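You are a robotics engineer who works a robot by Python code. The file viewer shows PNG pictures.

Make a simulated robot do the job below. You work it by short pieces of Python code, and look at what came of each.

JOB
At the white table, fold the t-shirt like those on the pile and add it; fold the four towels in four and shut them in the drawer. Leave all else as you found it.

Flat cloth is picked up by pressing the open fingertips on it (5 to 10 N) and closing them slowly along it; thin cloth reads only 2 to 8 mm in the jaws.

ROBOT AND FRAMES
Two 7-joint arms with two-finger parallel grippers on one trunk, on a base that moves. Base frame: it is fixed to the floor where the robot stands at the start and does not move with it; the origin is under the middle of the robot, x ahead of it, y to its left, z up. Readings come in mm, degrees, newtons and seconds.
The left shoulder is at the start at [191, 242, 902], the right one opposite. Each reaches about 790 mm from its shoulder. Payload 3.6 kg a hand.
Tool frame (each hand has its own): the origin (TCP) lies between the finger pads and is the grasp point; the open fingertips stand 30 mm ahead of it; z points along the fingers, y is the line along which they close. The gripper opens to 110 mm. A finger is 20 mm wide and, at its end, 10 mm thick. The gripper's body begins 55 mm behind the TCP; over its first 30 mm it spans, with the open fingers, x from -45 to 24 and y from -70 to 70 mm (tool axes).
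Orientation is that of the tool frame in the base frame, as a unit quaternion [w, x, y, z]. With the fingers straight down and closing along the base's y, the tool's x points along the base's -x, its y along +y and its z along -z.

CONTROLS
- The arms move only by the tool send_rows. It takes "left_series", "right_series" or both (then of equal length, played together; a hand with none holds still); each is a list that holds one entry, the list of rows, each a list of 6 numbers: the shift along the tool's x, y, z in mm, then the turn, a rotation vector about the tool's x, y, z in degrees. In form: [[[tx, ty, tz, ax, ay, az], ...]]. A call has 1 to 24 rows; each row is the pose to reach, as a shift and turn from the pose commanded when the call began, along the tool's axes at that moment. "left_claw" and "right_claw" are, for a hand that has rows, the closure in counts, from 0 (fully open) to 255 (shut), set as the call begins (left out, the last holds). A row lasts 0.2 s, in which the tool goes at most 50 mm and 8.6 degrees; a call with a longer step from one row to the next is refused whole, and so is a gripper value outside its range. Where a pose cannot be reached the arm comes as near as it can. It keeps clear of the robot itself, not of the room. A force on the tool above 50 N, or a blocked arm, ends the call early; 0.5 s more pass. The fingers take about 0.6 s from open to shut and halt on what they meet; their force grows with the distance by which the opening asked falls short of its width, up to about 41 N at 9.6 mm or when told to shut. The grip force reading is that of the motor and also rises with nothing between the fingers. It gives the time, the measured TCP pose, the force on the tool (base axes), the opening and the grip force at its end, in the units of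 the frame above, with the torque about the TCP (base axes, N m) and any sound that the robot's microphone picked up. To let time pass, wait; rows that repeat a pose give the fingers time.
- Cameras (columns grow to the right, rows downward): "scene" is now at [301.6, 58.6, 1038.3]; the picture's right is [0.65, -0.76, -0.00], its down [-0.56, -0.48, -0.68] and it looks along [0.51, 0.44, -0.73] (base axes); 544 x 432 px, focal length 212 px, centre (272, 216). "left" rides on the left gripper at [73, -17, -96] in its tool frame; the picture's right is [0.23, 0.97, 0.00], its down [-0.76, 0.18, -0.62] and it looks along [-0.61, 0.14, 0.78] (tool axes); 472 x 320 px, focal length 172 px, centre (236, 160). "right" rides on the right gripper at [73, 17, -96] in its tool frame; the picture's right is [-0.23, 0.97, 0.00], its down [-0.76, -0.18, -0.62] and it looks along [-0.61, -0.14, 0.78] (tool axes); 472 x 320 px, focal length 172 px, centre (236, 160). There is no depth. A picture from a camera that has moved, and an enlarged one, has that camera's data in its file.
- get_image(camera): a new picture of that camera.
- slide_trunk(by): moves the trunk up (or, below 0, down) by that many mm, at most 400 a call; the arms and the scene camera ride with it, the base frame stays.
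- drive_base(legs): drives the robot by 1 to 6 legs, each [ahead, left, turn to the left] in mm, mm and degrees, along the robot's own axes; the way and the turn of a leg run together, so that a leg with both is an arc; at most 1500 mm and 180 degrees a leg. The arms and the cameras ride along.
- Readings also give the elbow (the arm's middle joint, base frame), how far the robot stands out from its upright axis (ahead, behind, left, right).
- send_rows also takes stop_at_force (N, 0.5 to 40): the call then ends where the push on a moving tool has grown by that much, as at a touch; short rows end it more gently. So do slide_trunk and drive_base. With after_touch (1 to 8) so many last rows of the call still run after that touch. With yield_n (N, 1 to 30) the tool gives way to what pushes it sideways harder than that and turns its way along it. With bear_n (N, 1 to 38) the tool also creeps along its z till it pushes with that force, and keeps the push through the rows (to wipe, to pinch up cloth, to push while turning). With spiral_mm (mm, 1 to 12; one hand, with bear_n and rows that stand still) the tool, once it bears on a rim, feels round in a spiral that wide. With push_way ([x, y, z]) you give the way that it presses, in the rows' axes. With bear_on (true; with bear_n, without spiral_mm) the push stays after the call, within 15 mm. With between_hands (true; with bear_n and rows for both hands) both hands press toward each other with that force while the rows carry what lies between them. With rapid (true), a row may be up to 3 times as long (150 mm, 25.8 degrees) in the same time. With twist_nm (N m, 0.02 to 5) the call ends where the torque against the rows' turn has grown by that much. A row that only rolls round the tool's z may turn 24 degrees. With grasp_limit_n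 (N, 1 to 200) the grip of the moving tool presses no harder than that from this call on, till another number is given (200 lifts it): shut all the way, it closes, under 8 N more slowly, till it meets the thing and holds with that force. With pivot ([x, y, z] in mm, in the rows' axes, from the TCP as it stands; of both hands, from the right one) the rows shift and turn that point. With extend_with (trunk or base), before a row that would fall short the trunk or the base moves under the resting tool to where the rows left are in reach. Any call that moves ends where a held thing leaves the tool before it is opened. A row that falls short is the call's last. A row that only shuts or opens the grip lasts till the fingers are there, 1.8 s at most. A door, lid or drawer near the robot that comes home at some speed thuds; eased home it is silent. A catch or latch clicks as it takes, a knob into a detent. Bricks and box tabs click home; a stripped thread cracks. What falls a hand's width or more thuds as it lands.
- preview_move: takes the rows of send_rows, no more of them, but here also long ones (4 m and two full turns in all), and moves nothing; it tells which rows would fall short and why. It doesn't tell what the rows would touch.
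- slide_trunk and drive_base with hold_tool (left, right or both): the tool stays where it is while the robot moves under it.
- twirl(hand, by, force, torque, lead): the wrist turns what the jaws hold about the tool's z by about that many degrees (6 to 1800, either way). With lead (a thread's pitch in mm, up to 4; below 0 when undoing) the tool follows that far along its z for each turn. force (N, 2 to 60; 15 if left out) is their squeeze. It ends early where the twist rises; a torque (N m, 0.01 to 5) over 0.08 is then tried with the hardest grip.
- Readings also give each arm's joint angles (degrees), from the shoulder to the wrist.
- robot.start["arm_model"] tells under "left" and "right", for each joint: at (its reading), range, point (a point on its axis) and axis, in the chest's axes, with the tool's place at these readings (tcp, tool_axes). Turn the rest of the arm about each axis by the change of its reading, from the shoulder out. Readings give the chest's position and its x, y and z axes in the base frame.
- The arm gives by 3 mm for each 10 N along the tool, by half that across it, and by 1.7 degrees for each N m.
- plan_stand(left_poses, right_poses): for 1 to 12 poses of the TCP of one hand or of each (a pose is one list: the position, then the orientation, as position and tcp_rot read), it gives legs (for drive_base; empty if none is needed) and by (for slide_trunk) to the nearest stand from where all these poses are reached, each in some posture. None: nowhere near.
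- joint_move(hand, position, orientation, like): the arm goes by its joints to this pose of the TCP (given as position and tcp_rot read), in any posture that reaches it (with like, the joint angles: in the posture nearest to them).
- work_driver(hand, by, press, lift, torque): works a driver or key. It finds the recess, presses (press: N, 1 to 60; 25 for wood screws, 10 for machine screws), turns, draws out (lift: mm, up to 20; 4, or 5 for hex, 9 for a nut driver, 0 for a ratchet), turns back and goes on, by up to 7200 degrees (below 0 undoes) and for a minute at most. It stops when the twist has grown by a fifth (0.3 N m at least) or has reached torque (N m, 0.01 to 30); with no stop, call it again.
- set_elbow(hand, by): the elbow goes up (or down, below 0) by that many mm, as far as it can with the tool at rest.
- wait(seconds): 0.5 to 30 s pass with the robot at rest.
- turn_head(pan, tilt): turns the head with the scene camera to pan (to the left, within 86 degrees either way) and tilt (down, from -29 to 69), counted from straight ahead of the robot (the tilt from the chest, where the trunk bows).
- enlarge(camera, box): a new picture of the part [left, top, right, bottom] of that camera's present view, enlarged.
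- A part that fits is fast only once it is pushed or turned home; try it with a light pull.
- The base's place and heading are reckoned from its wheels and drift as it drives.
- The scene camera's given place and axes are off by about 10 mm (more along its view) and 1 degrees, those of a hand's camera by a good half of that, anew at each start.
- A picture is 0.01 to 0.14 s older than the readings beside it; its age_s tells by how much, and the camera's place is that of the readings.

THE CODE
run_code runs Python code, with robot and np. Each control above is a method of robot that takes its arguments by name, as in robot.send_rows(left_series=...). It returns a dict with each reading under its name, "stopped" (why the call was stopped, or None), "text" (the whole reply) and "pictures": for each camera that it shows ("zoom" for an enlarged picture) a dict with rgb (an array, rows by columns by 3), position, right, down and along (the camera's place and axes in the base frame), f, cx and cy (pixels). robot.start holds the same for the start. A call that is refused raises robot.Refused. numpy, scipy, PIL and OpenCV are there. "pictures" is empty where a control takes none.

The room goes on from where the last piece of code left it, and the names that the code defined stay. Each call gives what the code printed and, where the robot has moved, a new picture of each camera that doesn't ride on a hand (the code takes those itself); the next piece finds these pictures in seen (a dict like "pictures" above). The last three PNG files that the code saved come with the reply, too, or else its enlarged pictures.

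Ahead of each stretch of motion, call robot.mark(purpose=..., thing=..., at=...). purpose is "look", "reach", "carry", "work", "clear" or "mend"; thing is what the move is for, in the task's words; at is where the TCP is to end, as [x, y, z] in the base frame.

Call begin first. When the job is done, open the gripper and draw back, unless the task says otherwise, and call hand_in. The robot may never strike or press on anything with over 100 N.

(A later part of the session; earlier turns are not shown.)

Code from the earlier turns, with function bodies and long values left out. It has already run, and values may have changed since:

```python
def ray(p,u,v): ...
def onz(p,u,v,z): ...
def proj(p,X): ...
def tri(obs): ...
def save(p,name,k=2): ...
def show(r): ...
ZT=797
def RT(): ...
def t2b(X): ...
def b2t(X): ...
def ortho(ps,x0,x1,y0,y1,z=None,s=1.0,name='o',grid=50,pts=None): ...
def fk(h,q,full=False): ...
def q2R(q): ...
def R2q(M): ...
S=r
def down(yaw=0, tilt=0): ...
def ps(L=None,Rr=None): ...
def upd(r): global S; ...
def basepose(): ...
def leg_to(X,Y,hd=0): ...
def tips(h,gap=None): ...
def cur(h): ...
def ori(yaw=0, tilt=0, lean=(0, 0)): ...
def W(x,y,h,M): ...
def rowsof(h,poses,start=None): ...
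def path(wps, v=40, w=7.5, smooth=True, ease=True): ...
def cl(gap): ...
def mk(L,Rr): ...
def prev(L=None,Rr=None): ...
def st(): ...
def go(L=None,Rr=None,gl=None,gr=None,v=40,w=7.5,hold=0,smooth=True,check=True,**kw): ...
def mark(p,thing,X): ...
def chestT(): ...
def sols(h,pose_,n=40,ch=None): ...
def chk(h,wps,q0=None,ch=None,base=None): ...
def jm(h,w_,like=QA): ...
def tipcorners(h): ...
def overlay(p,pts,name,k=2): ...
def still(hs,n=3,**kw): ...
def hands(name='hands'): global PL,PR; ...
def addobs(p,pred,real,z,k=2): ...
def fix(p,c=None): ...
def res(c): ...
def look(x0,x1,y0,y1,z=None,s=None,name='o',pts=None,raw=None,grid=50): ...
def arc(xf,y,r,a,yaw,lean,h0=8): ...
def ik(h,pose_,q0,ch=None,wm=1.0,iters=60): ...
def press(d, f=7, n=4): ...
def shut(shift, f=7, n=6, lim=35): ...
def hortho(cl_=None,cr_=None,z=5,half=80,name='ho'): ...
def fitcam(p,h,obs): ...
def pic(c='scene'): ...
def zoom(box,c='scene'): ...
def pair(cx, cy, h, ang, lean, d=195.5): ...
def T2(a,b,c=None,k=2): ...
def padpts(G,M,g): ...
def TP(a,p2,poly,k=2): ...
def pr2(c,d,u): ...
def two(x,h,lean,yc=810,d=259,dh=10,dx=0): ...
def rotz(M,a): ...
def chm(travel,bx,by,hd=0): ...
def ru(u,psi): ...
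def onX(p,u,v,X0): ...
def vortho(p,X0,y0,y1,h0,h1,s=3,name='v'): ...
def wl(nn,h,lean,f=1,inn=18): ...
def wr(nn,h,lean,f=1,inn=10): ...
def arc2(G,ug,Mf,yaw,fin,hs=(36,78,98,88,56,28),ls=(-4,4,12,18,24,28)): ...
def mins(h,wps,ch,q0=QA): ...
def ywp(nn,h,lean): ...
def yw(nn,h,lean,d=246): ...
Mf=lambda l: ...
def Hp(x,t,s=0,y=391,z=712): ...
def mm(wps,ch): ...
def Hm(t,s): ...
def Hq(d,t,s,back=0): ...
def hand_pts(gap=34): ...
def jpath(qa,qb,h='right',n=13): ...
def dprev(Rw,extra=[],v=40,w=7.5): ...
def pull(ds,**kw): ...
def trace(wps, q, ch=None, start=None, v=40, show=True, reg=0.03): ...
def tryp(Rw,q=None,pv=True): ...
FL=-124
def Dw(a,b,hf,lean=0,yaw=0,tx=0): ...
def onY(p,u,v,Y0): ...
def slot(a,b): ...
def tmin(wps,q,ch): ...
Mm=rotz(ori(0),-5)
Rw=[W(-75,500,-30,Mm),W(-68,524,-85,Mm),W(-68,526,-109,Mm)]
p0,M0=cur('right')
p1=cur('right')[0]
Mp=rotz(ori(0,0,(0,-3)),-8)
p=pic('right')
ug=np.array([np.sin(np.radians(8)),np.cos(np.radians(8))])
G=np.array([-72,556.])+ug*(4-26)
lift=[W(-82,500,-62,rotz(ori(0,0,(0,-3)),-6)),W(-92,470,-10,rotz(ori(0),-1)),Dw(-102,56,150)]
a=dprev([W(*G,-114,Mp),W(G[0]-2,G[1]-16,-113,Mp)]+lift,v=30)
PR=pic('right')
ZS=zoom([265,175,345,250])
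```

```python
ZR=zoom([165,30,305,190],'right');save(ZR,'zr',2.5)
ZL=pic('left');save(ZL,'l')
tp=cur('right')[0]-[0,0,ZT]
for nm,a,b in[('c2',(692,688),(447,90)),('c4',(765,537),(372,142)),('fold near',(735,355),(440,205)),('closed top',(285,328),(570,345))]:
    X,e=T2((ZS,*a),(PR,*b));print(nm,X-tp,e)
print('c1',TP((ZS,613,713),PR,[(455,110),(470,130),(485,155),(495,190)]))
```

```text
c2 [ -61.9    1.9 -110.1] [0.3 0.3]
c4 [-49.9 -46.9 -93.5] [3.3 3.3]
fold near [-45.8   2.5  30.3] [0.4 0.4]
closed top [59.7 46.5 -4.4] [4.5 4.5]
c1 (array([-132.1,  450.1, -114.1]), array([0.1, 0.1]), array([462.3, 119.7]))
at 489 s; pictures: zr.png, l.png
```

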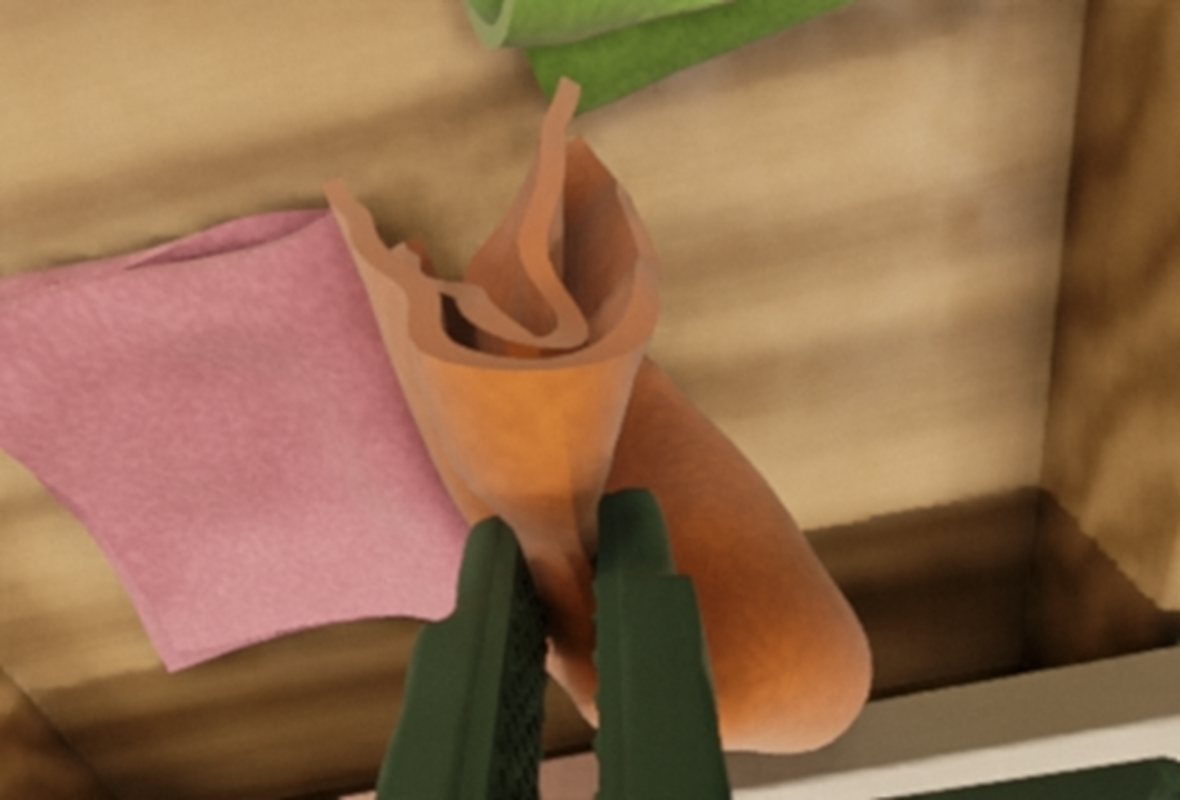

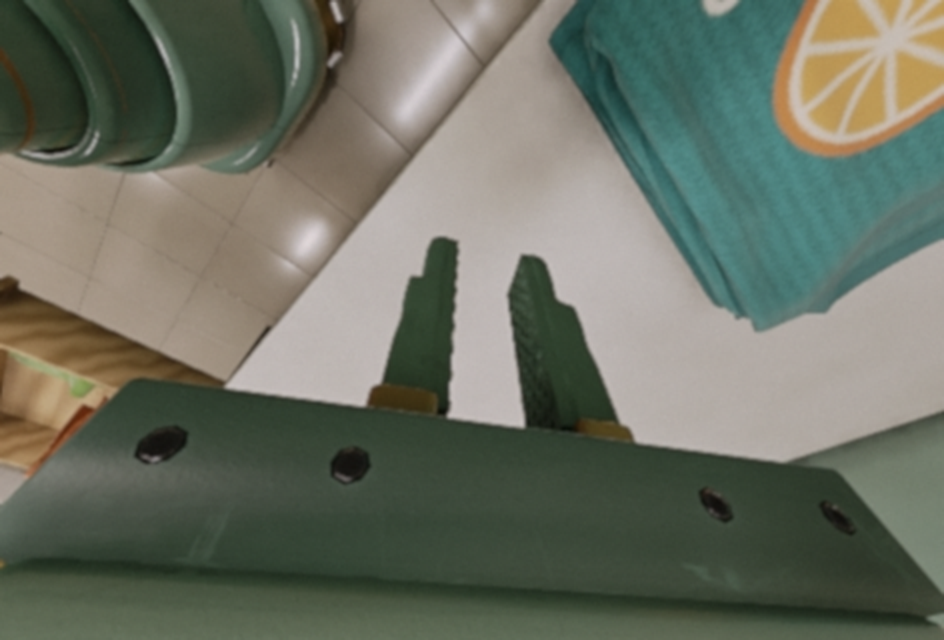

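```python
c2=[Dw(-98,56,136,0,-7),Dw(-96,80,120,-3,-11),Dw(-95,110,97,-5,-12),Dw(-94,143,60,-6,-11),Dw(-94,160,23,-5,-9)]
a=dprev(c2,v=24);assert 'every row' in a['text']
go(None,c2,v=24);st()
PR=pic('right');save(PR,'r');Z=zoom([245,185,345,280]);save(Z,'z',1.5)
hortho(None,(-70,500),z=FL+8,half=110)
```

```text
every row is in reach
left tip [  11.6 1292.   200.8] z [  -0.    0. -100.] y [83. 56. -0.] F [ 0.2 -0.5  0. ] gap 22.1 gf 0.0 q [ 113.   76.  -99.  114.  133. -114.   20.] elb [-231. 1449. 1199.]
right tip [ -87.7  546.3 -102.2] z [  -1.  -10. -100.] y [ 12.  99. -10.] F [0.7 0.1 0.7] gap 11.7 gf 23.9 q [  63.   69. -103.  113.   72.  -71.   85.] elb [-229.  389. 1091.]
base [-408.3  912.9   -0.1] t 491.2 stopped None
at 491 s; pictures: scene, r.png, z.png, ho.png
```

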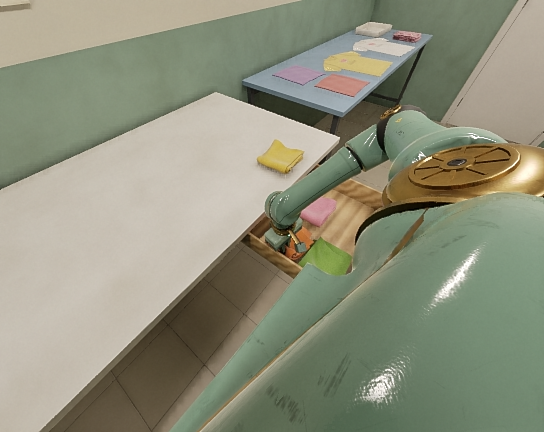

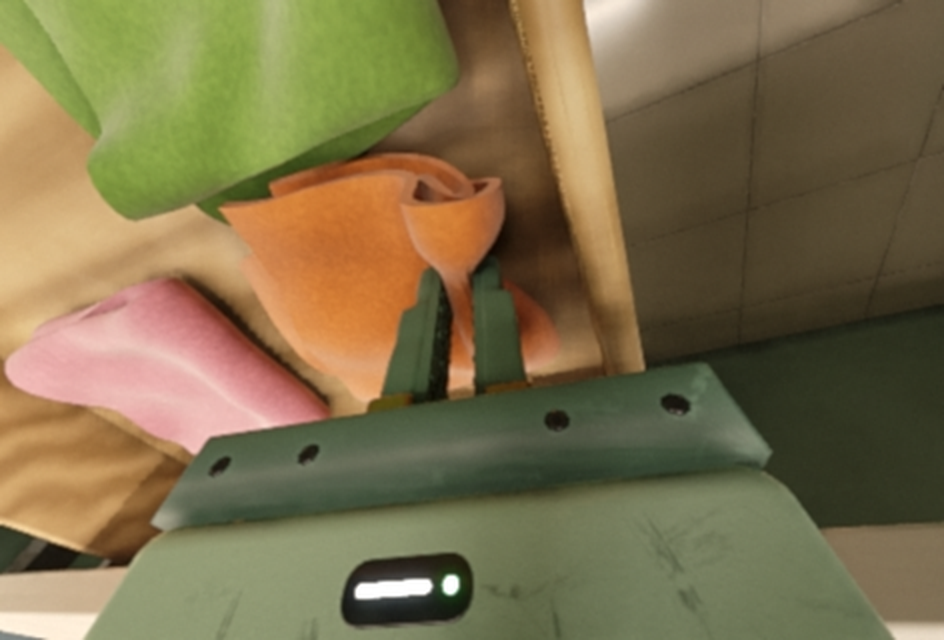

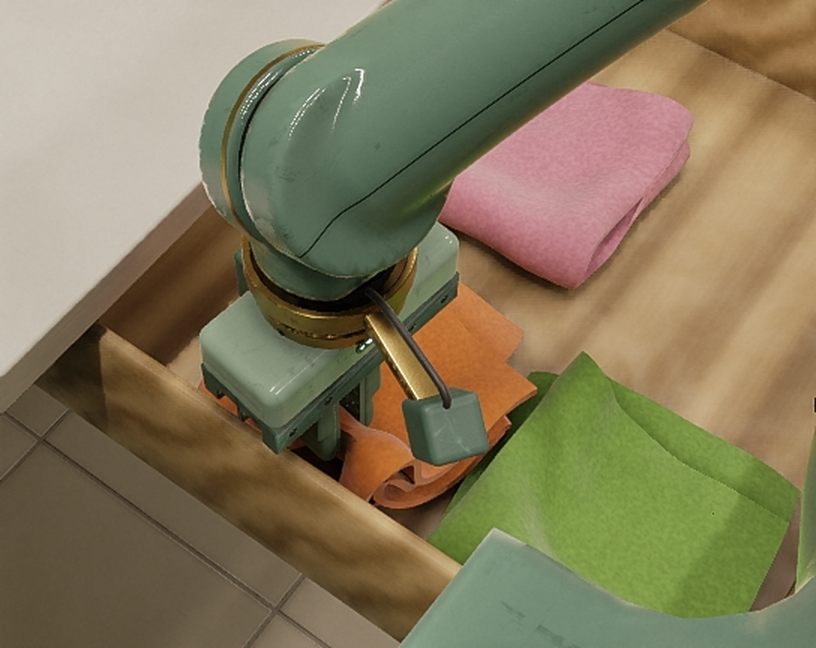

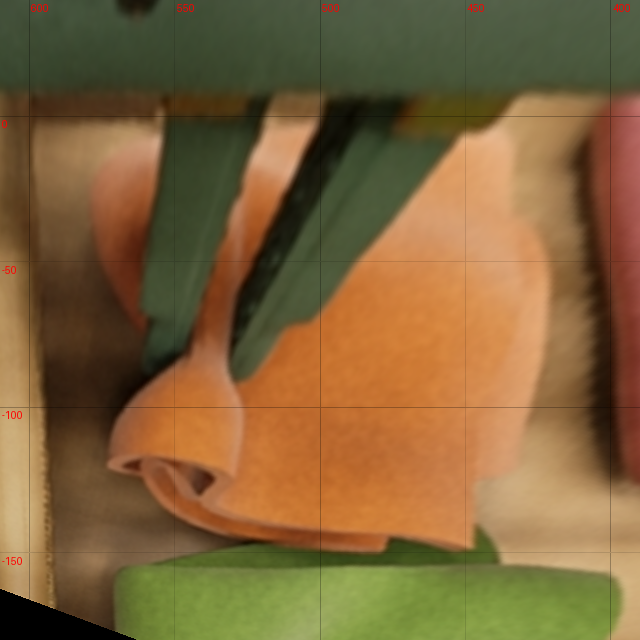

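```python
out=[Dw(-92,170,65,-5,-8),Dw(-90,110,135,-3,-3),Dw(-85,30,150,0)]
a=dprev(out,v=34);assert 'every row' in a['text']
mark('clear','orange towel',out[-1][0]-[0,0,ZT])
upd(robot.send_rows(right_series=[rowsof('right',[Dw(-93,164,24,-5,-9),Dw(-92,168,27,-5,-9)])],right_claw=cl(34)))
go(None,out,v=34);st()
PR=pic('right');save(PR,'r');ZS=zoom([255,200,335,270]);save(ZS,'zs',2)
hortho(None,(-70,500),z=FL+8,half=110)
```

```text
every row is in reach
left tip [  11.6 1291.9  200.8] z [  -0.    0. -100.] y [83. 56. -0.] F [ 0.2 -0.6 -0.1] gap 22.1 gf 0.1 q [ 113.   76.  -99.  114.  133. -114.   20.] elb [-231. 1449. 1199.]
right tip [-72.6 418.1  25.7] z [  -0.    0. -100.] y [ -4. 100.   0.] F [0.6 0.2 0. ] gap 33.8 gf 0.1 q [ 74.  92. -92. 110. 103. -76.  38.] elb [-325.  358. 1170.]
base [-408.3  912.9   -0.1] t 494.1 stopped None
at 494 s; pictures: scene, r.png, zs.png, ho.png
```

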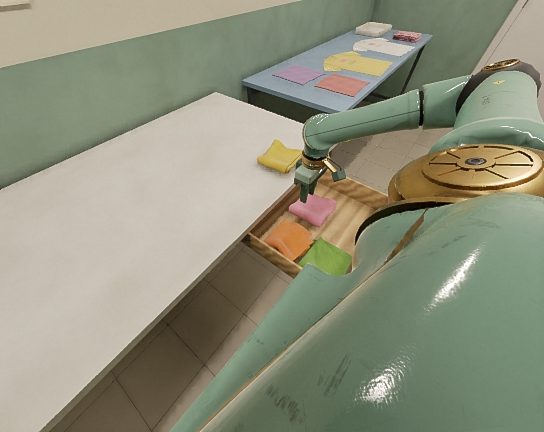

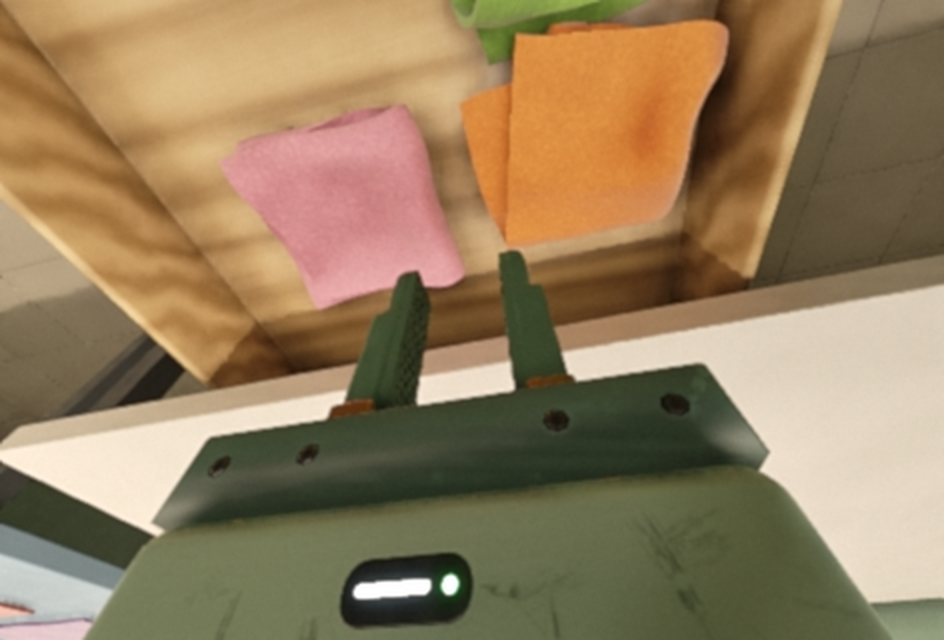

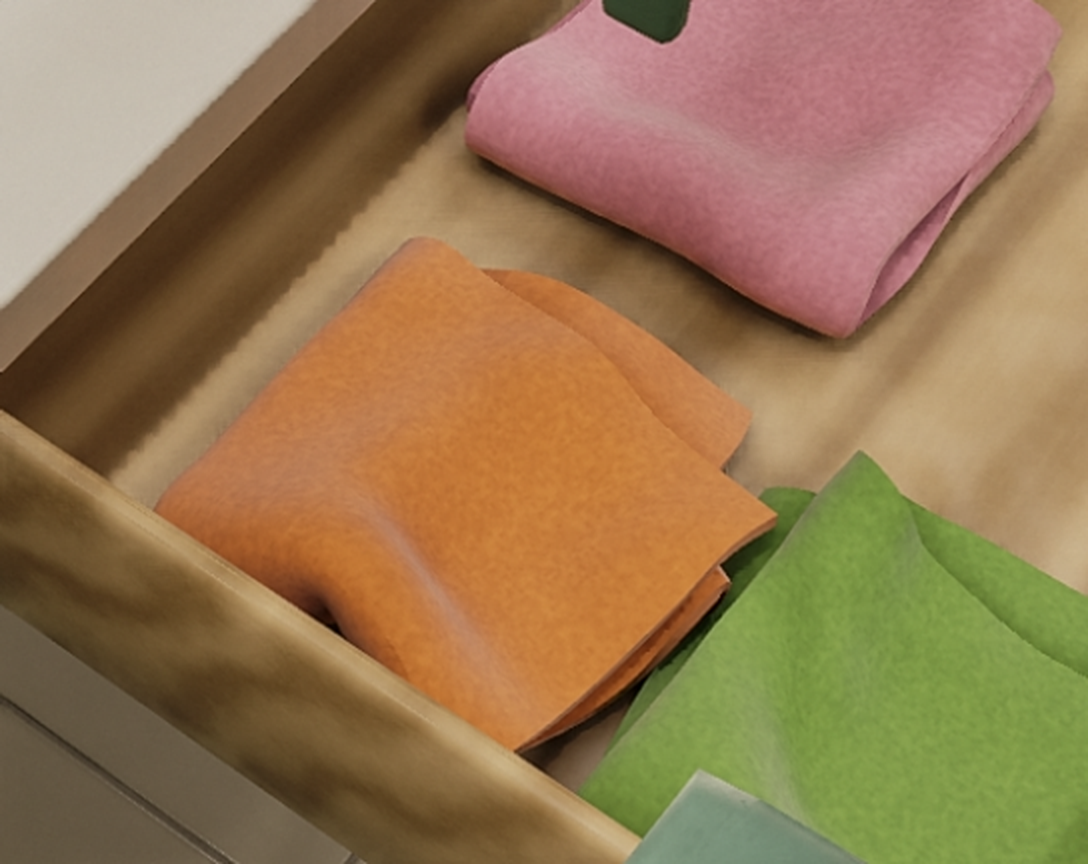

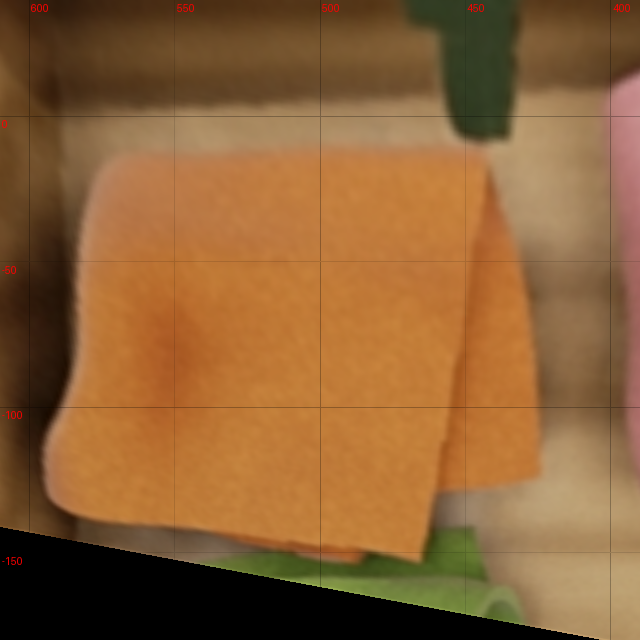

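```python
Mp=rotz(ori(0,0,(0,8)),0);G=np.array([-60,446.])
Rw=[W(G[0],G[1]-3,-35,Mp),W(*G,-78,Mp)]
st1=[W(-62,468,-116,Mp),W(-70,490,-60,ori(0,0,(0,6))),W(-92,510,30,ori(0)),W(-95,510,170,ori(0)),W(-70,540,290,ori(0)),W(70,680,295,ori(0)),W(150,790,290,ori(0)),W(150,735,240,ori(0,0,(0,6))),W(150,505,22,ori(0,0,(0,30)))]
trace(Rw+st1,S['right_joint angles'],start=cur('right'))
a=prev(None,Rw+st1)
mark('mend','orange towel: open the second fold',(*G,-116))
go(None,Rw,gr=44,v=34);st()
p=pic('right');overlay(p,padpts((*G,-116),Mp,44),'ov')
hortho(None,(-70,460),z=FL+8,half=90)
```

```text
[-60. 443. -35.] m 36 e 0 [ 68.  85. -95. 101. 105. -63.  31.] elb [-291.  362. 1146.]
[-60. 446. -78.] m 45 e 0 [ 64.  80. -97.  96. 103. -56.  28.] elb [-273.  368. 1127.]
[ -62.  468. -116.] m 49 e 0 [ 60.  75. -98.  93.  97. -50.  31.] elb [-256.  376. 1105.]
[-70. 490. -60.] m 36 e 0 [ 64.  81. -96. 108.  93. -60.  45.] elb [-277.  366. 1131.]
[-92. 510.  30.] m 17 e 0 [ 71.  89. -90. 127.  95. -81.  64.] elb [-310.  358. 1162.]
[-95. 510. 170.] m 10 e 0 [  83.   96.  -73.  134.  127. -109.   73.] elb [-341.  357. 1187.]
[-70. 540. 290.] m 0 e 0 [ 109.   82.  -73.  126.  164. -143.  103.] elb [-273.  364. 1198.]
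[ 70. 680. 295.] m 2 e 0 [ 115.   46.  -87.  100.  150. -128.  102.] elb [-111.  464. 1244.]
[150. 790. 290.] m 15 e 0 [ 113.   21.  -88.   73.  144. -125.   96.] elb [ -45.  584. 1250.]
[150. 735. 240.] m 22 e 0 [ 104.   33.  -83.   81.  136. -117.   88.] elb [ -63.  522. 1205.]
[150. 505.  22.] m 30 e 0 [  70.   45.  -62.   40.  134. -102.   18.] elb [-123.  466. 1074.]
every row is in reach
left tip [  11.5 1292.1  200.5] z [  -0.    0. -100.] y [83. 56. -0.] F [ 0.1 -0.3 -0.1] gap 22.1 gf 0.0 q [ 113.   76.  -99.  114.  133. -114.   20.] elb [-231. 1449. 1200.]
right tip [-59.6 446.4 -79. ] z [ -0.  13. -99.] y [-0. 99. 13.] F [ 0.5  0.2 -0.1] gap 43.7 gf 0.1 q [  68.   80. -101.   95.  103.  -55.   28.] elb [-269.  368. 1130.]
base [-408.3  912.9   -0.1] t 495.7 stopped None
at 496 s; pictures: scene, ov.png, ho.png
```

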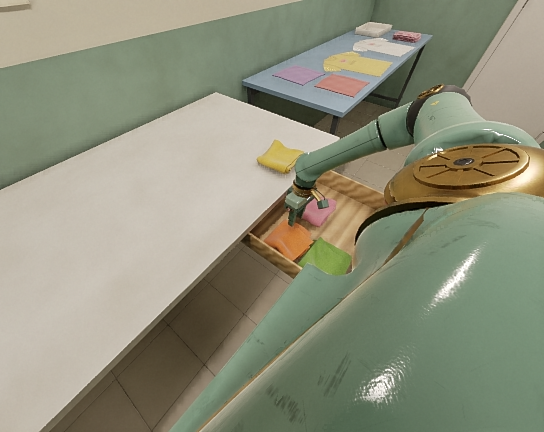

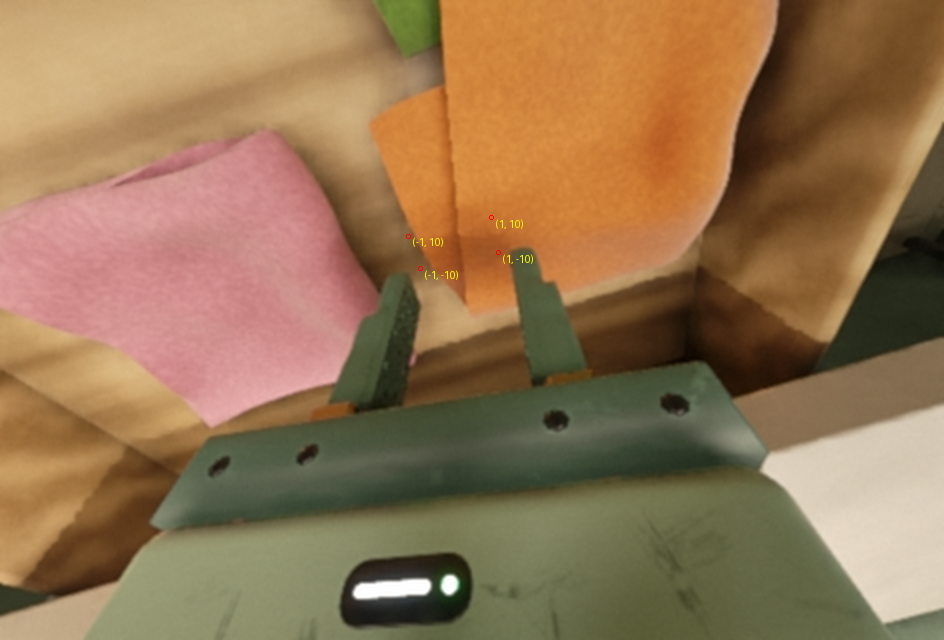

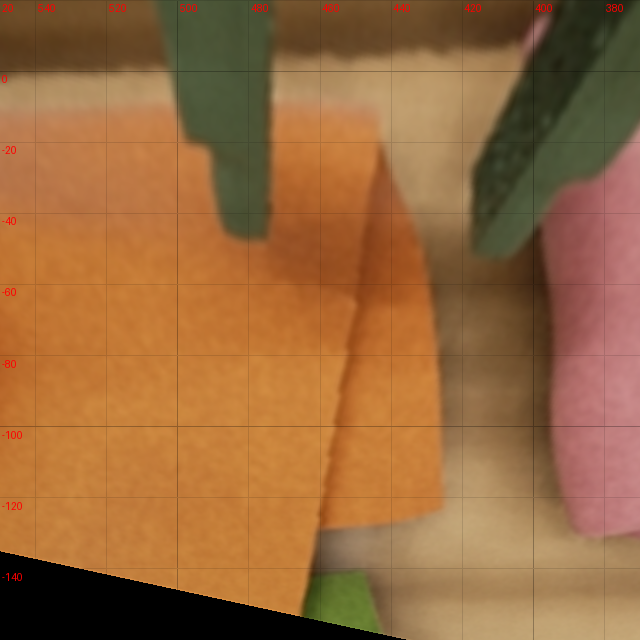

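```python
G=np.array([-56,445.5])
go(None,W(*G,-111,Mp),gr=47,v=30)
press({'right':W(*G,-115,Mp)},5,3);print(cur('right')[0]-[0,0,ZT],S['right_wrist_force'])
shut({'right':(0,19)},5,lim=35);print(cur('right')[0]-[0,0,ZT],S['right_finger_gap'])
PR=pic('right');save(PR,'r0')
go(None,[W(-64,486,-65,ori(0,0,(0,6))),W(-82,505,-10,ori(0,0,(0,2)))],v=24);st()
PR=pic('right');save(PR,'r');ZS=zoom([245,185,335,275]);save(ZS,'z',2)
```

```text
[ -55.9  445.9 -116.1] [-0.2, 0.3, 3.5]
[ -55.6  465.2 -112. ] 6.9
left tip [  11.6 1291.8  200.9] z [  -0.    0. -100.] y [83. 56. -0.] F [ 0.2 -0.4 -0.1] gap 22.1 gf 0.0 q [ 113.   76.  -99.  114.  133. -114.   20.] elb [-231. 1449. 1200.]
right tip [-83.4 504.3 -13.5] z [  -0.    3. -100.] y [ -0. 100.   3.] F [0.8 0.5 0. ] gap 5.8 gf 40.4 q [ 72.  86. -98. 120.  90. -71.  58.] elb [-294.  361. 1151.]
base [-408.3  912.9   -0.1] t 502.1 stopped None
at 502 s; pictures: scene, r0.png, r.png, z.png
```

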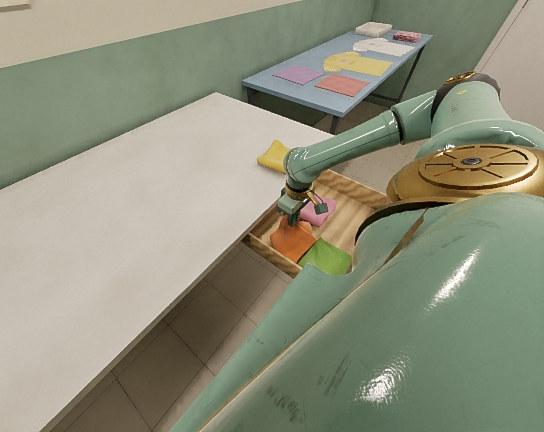

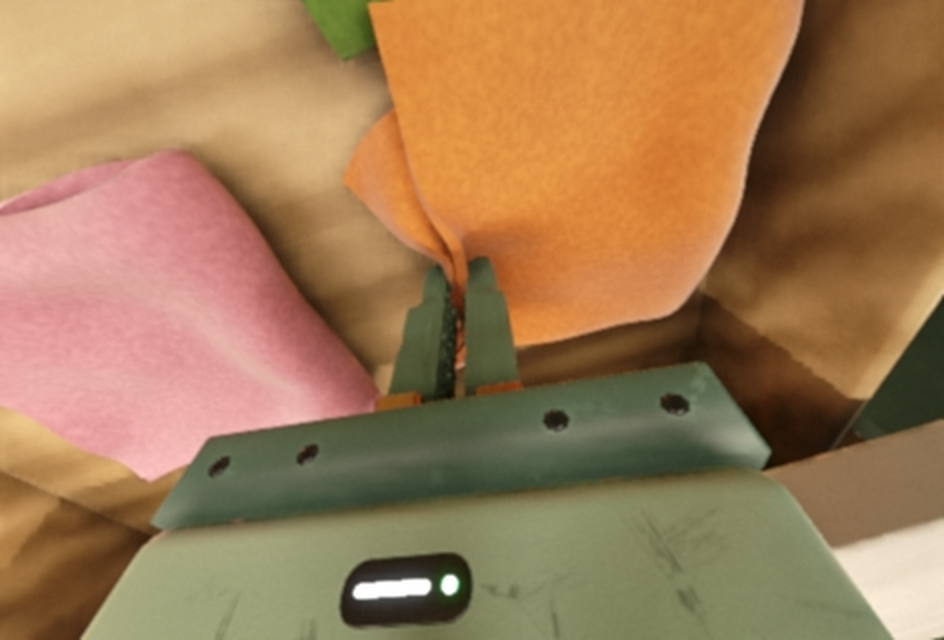

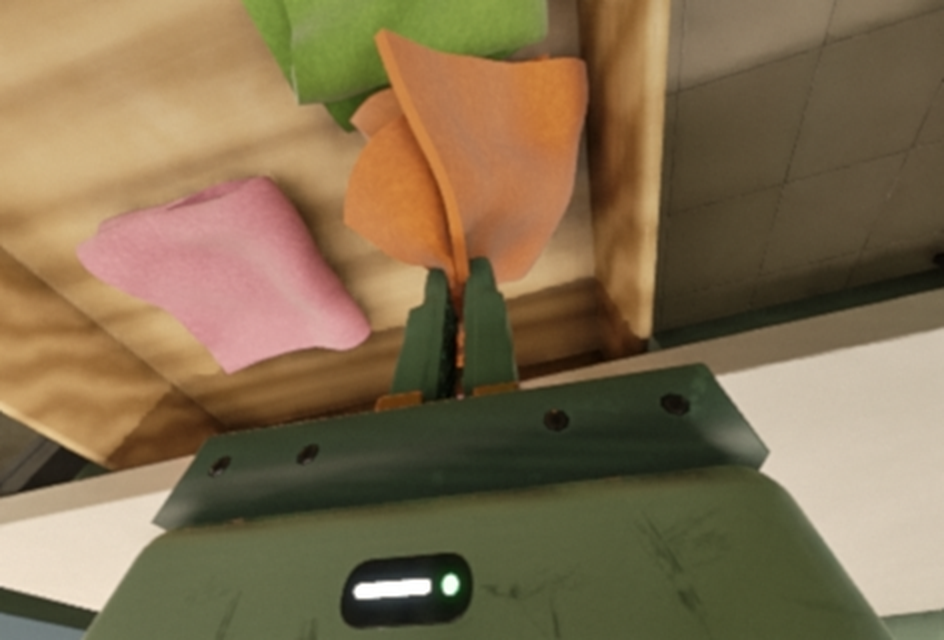

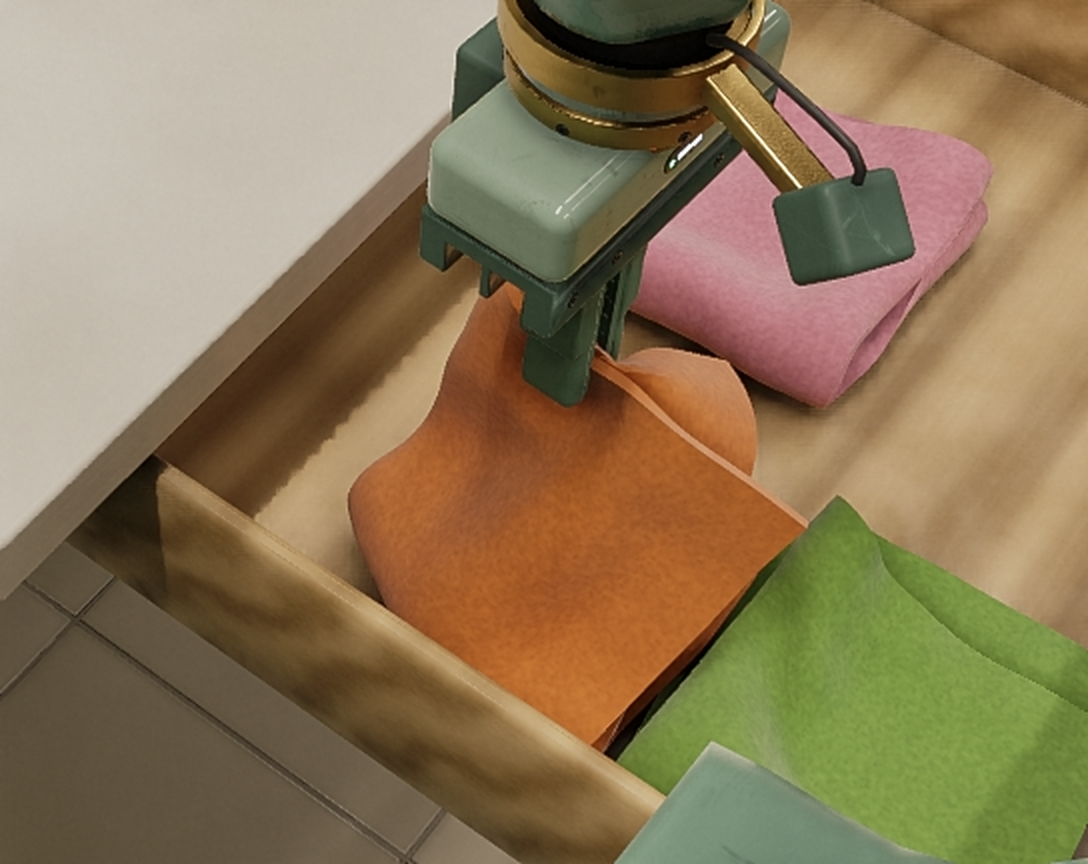

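```python
up=[W(-84,505,120,ori(0)),W(-75,490,240,ori(0)),W(-45,500,296,ori(0)),W(60,640,302,ori(0)),W(150,775,298,ori(0))]
trace(up,S['right_joint angles'],start=cur('right'))
a=dprev(up,v=45);assert 'every row' in a['text']
go(None,up,v=34);st()
p=pic();save(p,'s');c=proj(p,t2b(cur('right')[0]-[0,0,110]));ZS=zoom([int(max(0,c[0]-95)),int(max(0,c[1]-80)),int(c[0]+95),int(c[1]+80)]);save(ZS,'z',2)
PR=pic('right');save(PR,'r')
```

```text
[-84. 505. 120.] m 14 e 0 [ 83.  94. -84. 130. 115. -99.  67.] elb [-329.  357. 1179.]
[-75. 490. 240.] m 14 e 0 [  93.   92.  -68.  125.  146. -129.   81.] elb [-323.  357. 1188.]
[-45. 500. 296.] m 0 e 0 [ 105.   82.  -70.  117.  164. -148.   97.] elb [-272.  364. 1195.]
[ 60. 640. 302.] m 2 e 0 [ 115.   52.  -86.  102.  152. -132.  100.] elb [-134.  440. 1240.]
[150. 775. 298.] m 13 e 0 [ 114.   23.  -89.   73.  145. -125.   95.] elb [ -50.  574. 1256.]
every row is in reach
left tip [  11.8 1292.1  200.7] z [  -0.    0. -100.] y [83. 56. -0.] F [ 0.2 -0.5 -0.2] gap 22.1 gf 0.1 q [ 112.   76.  -98.  114.  133. -115.   21.] elb [-231. 1449. 1198.]
right tip [149.9 775.8 298.9] z [   0.   -0. -100.] y [ -0. 100.  -0.] F [0.9 0.4 0. ] gap 5.8 gf 40.3 q [ 111.   23.  -83.   74.  145. -131.   99.] elb [ -46.  574. 1243.]
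base [-408.3  912.9   -0.1] t 508.5 stopped None
at 509 s; pictures: scene, s.png, z.png, r.png
```

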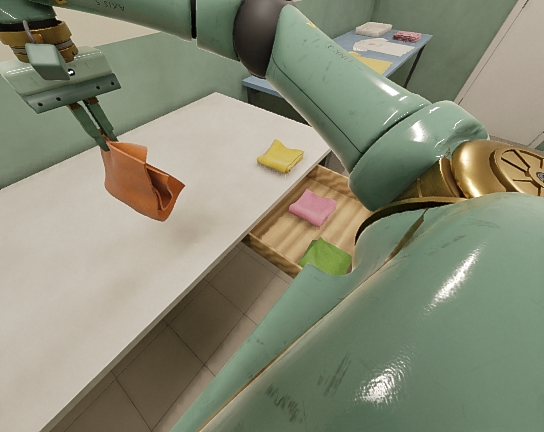

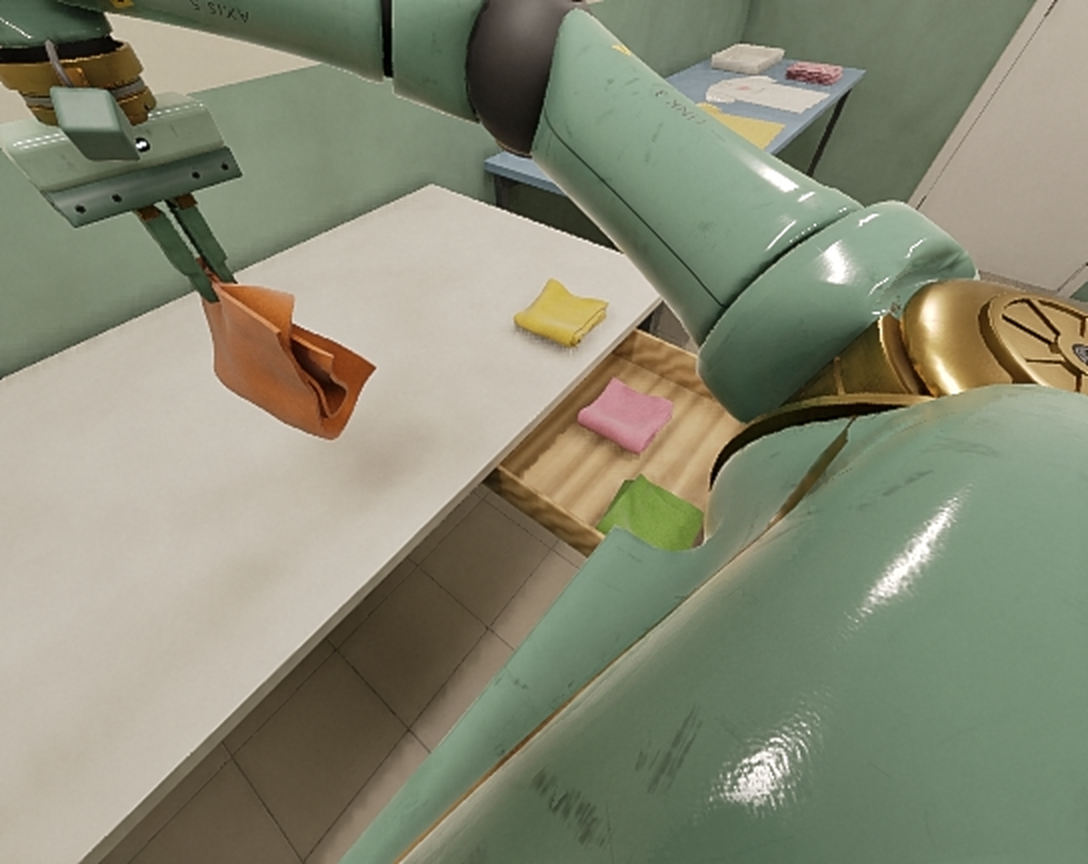

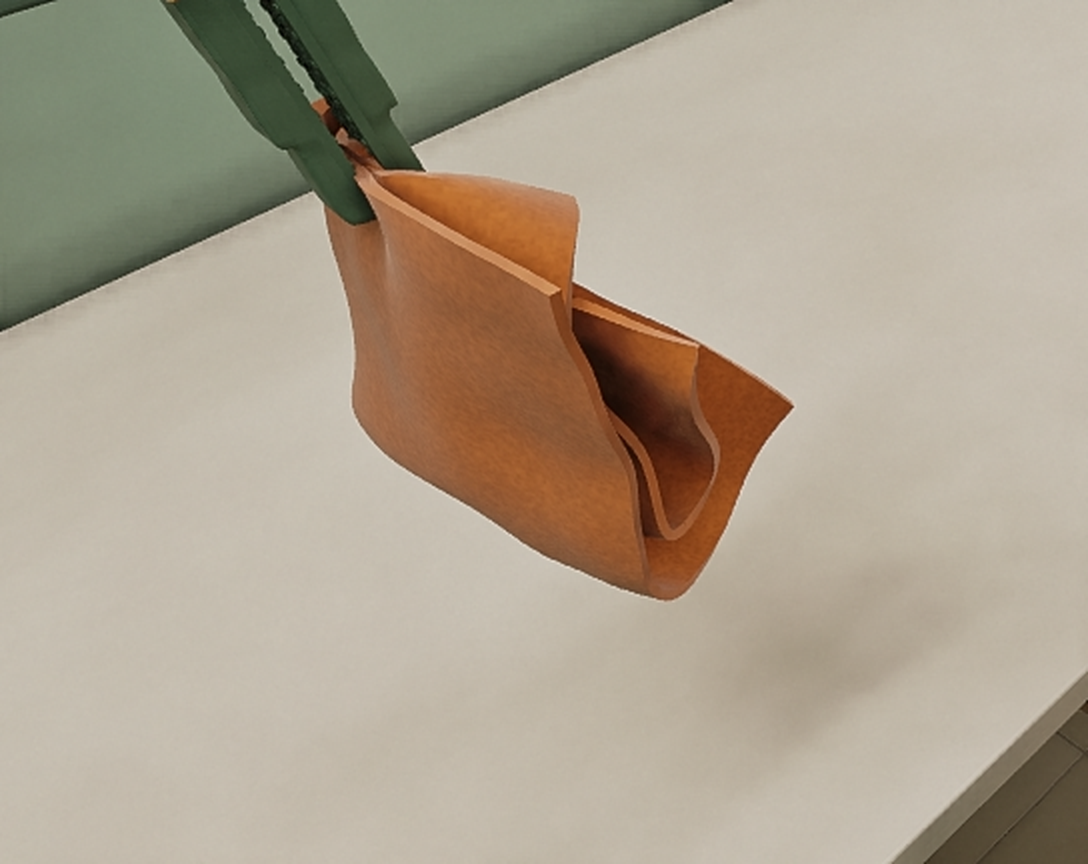

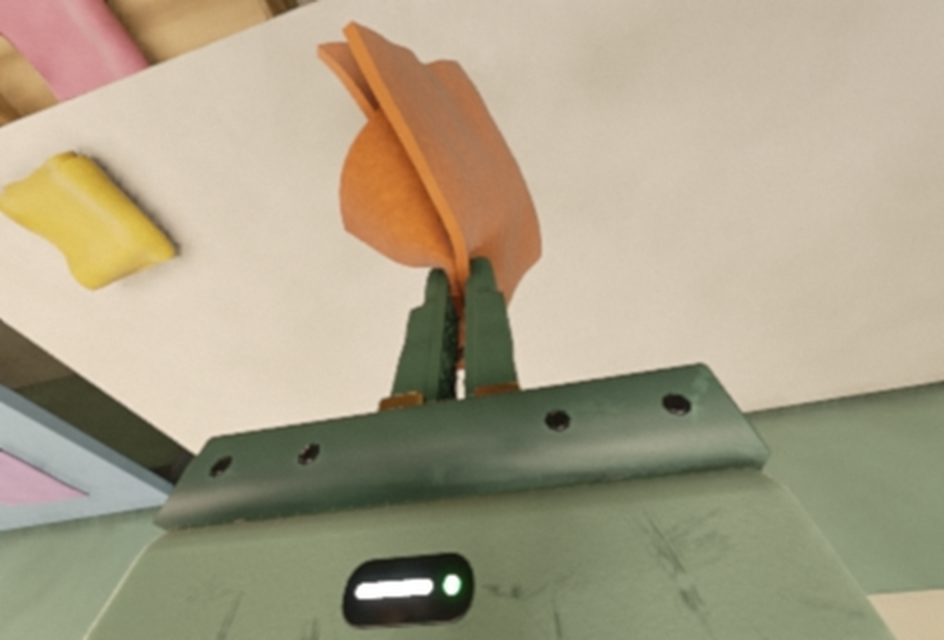

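```python
Z1=zoom([85,120,165,185]);save(Z1,'z1',2)
Z2=zoom([150,0,290,190],'right');save(Z2,'z2',2.5)
tp=cur('right')[0]-[0,0,ZT]
for nm,a,b in[('top corner',(555,292),(350,25)),('bottom corner',(792,405),(320,48)),('third corner',(578,200),(342,215)),('fold near',(670,598),(452,63))]:
    X,e=T2((ZS,*a),(PR,*b));print(nm,X-tp,e)
```

```text
top corner [-91.4  -9.7   2.7] [0.8 0.8]
bottom corner [-95.4 -55.2 -81.3] [5.5 5.5]
third corner [-38.1 -43.   -7. ] [0.4 0.4]
fold near [ -73.1    8.3 -149.4] [0.5 0.5]
at 511 s; pictures: z1.png, z2.png
```

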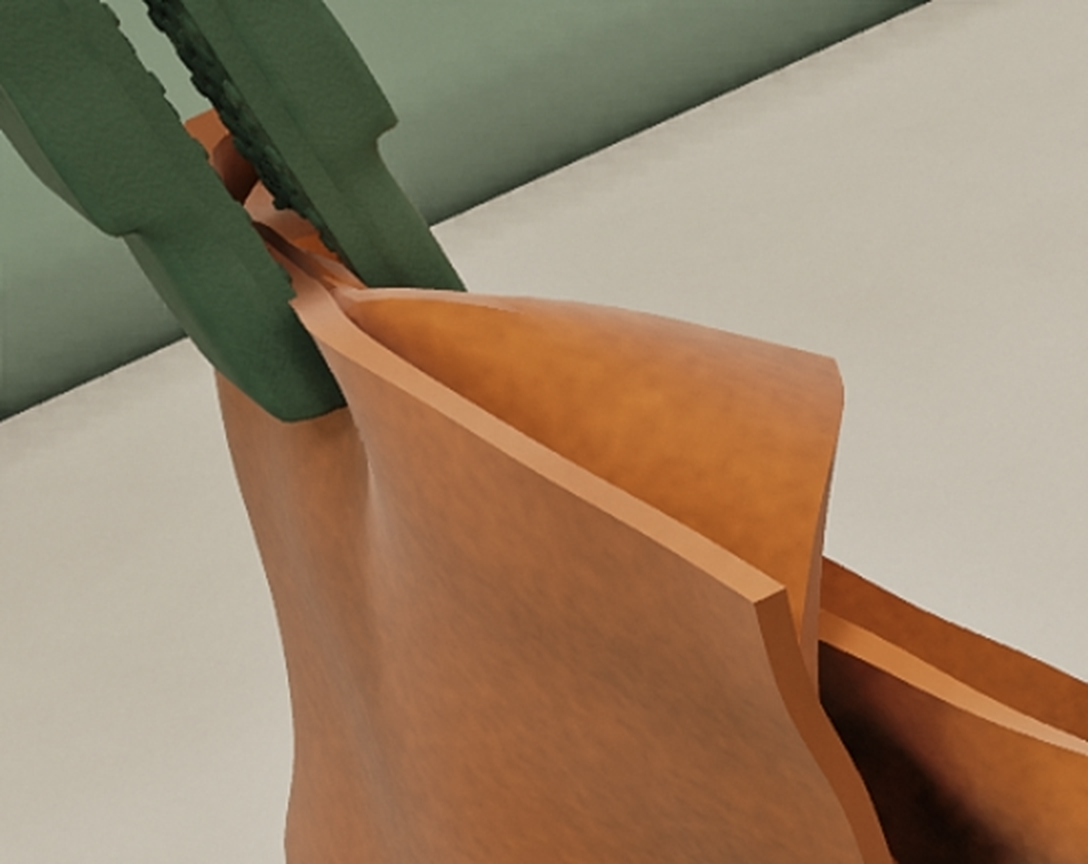

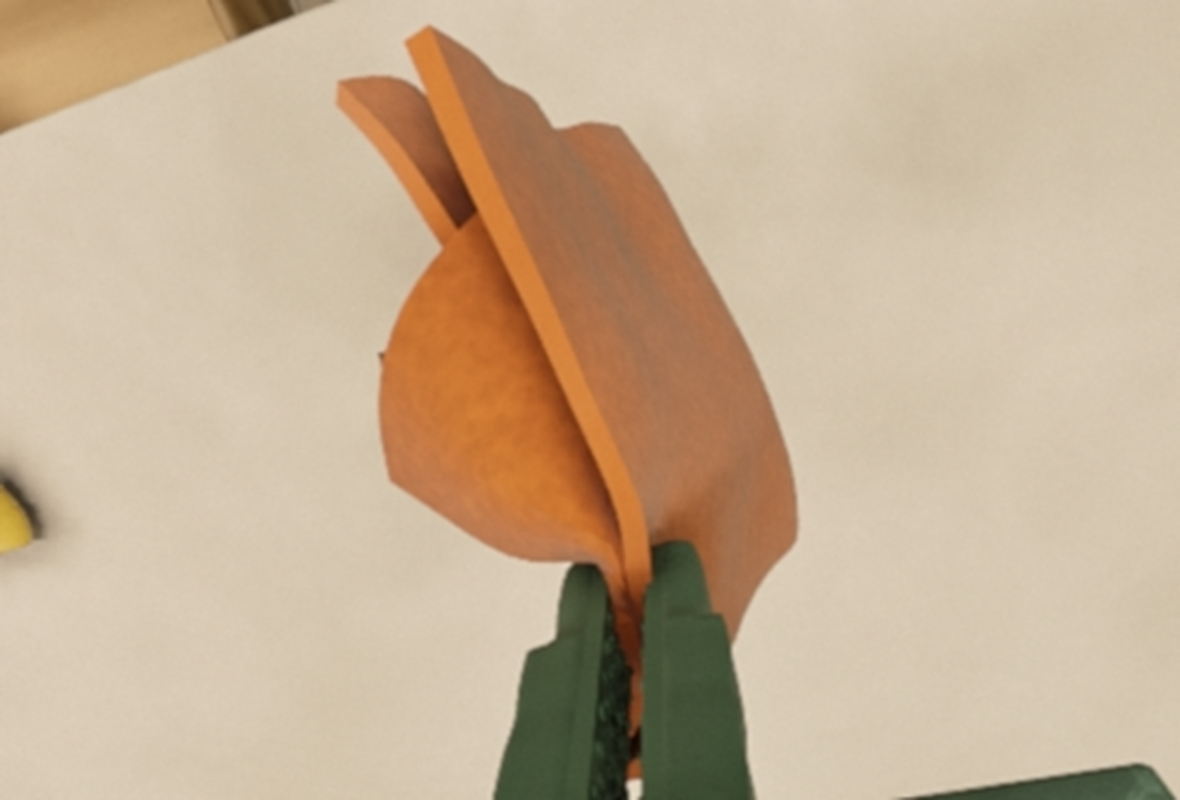

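```python
tg=W(150,790,290,ori(-58))
a=dprev([tg]);assert 'every row' in a['text']
mark('look','orange towel: what holds its lower half',(150,790,290))
go(None,tg,w=8);st()
p=pic();c=proj(p,t2b(cur('right')[0]-[0,0,60]));ZS=zoom([int(max(0,c[0]-80)),int(max(0,c[1]-64)),int(c[0]+80),int(c[1]+64)]);save(ZS,'z',2)
PR=pic('right');save(PR,'r')
```

```text
every row is in reach
left tip [  11.9 1292.   200.6] z [  -0.    0. -100.] y [83. 56. -0.] F [ 0.4 -0.2 -0.3] gap 22.1 gf 0.1 q [ 112.   76.  -98.  114.  133. -114.   20.] elb [-231. 1449. 1199.]
right tip [150.4 789.6 289.6] z [   0.    0. -100.] y [85. 53.  0.] F [ 0.6  0.4 -0.3] gap 5.8 gf 40.3 q [ 118.   21.  -98.   73.  146. -116.  148.] elb [ -52.  584. 1275.]
base [-408.3  912.9   -0.1] t 513.3 stopped None
at 514 s; pictures: scene, z.png, r.png
```

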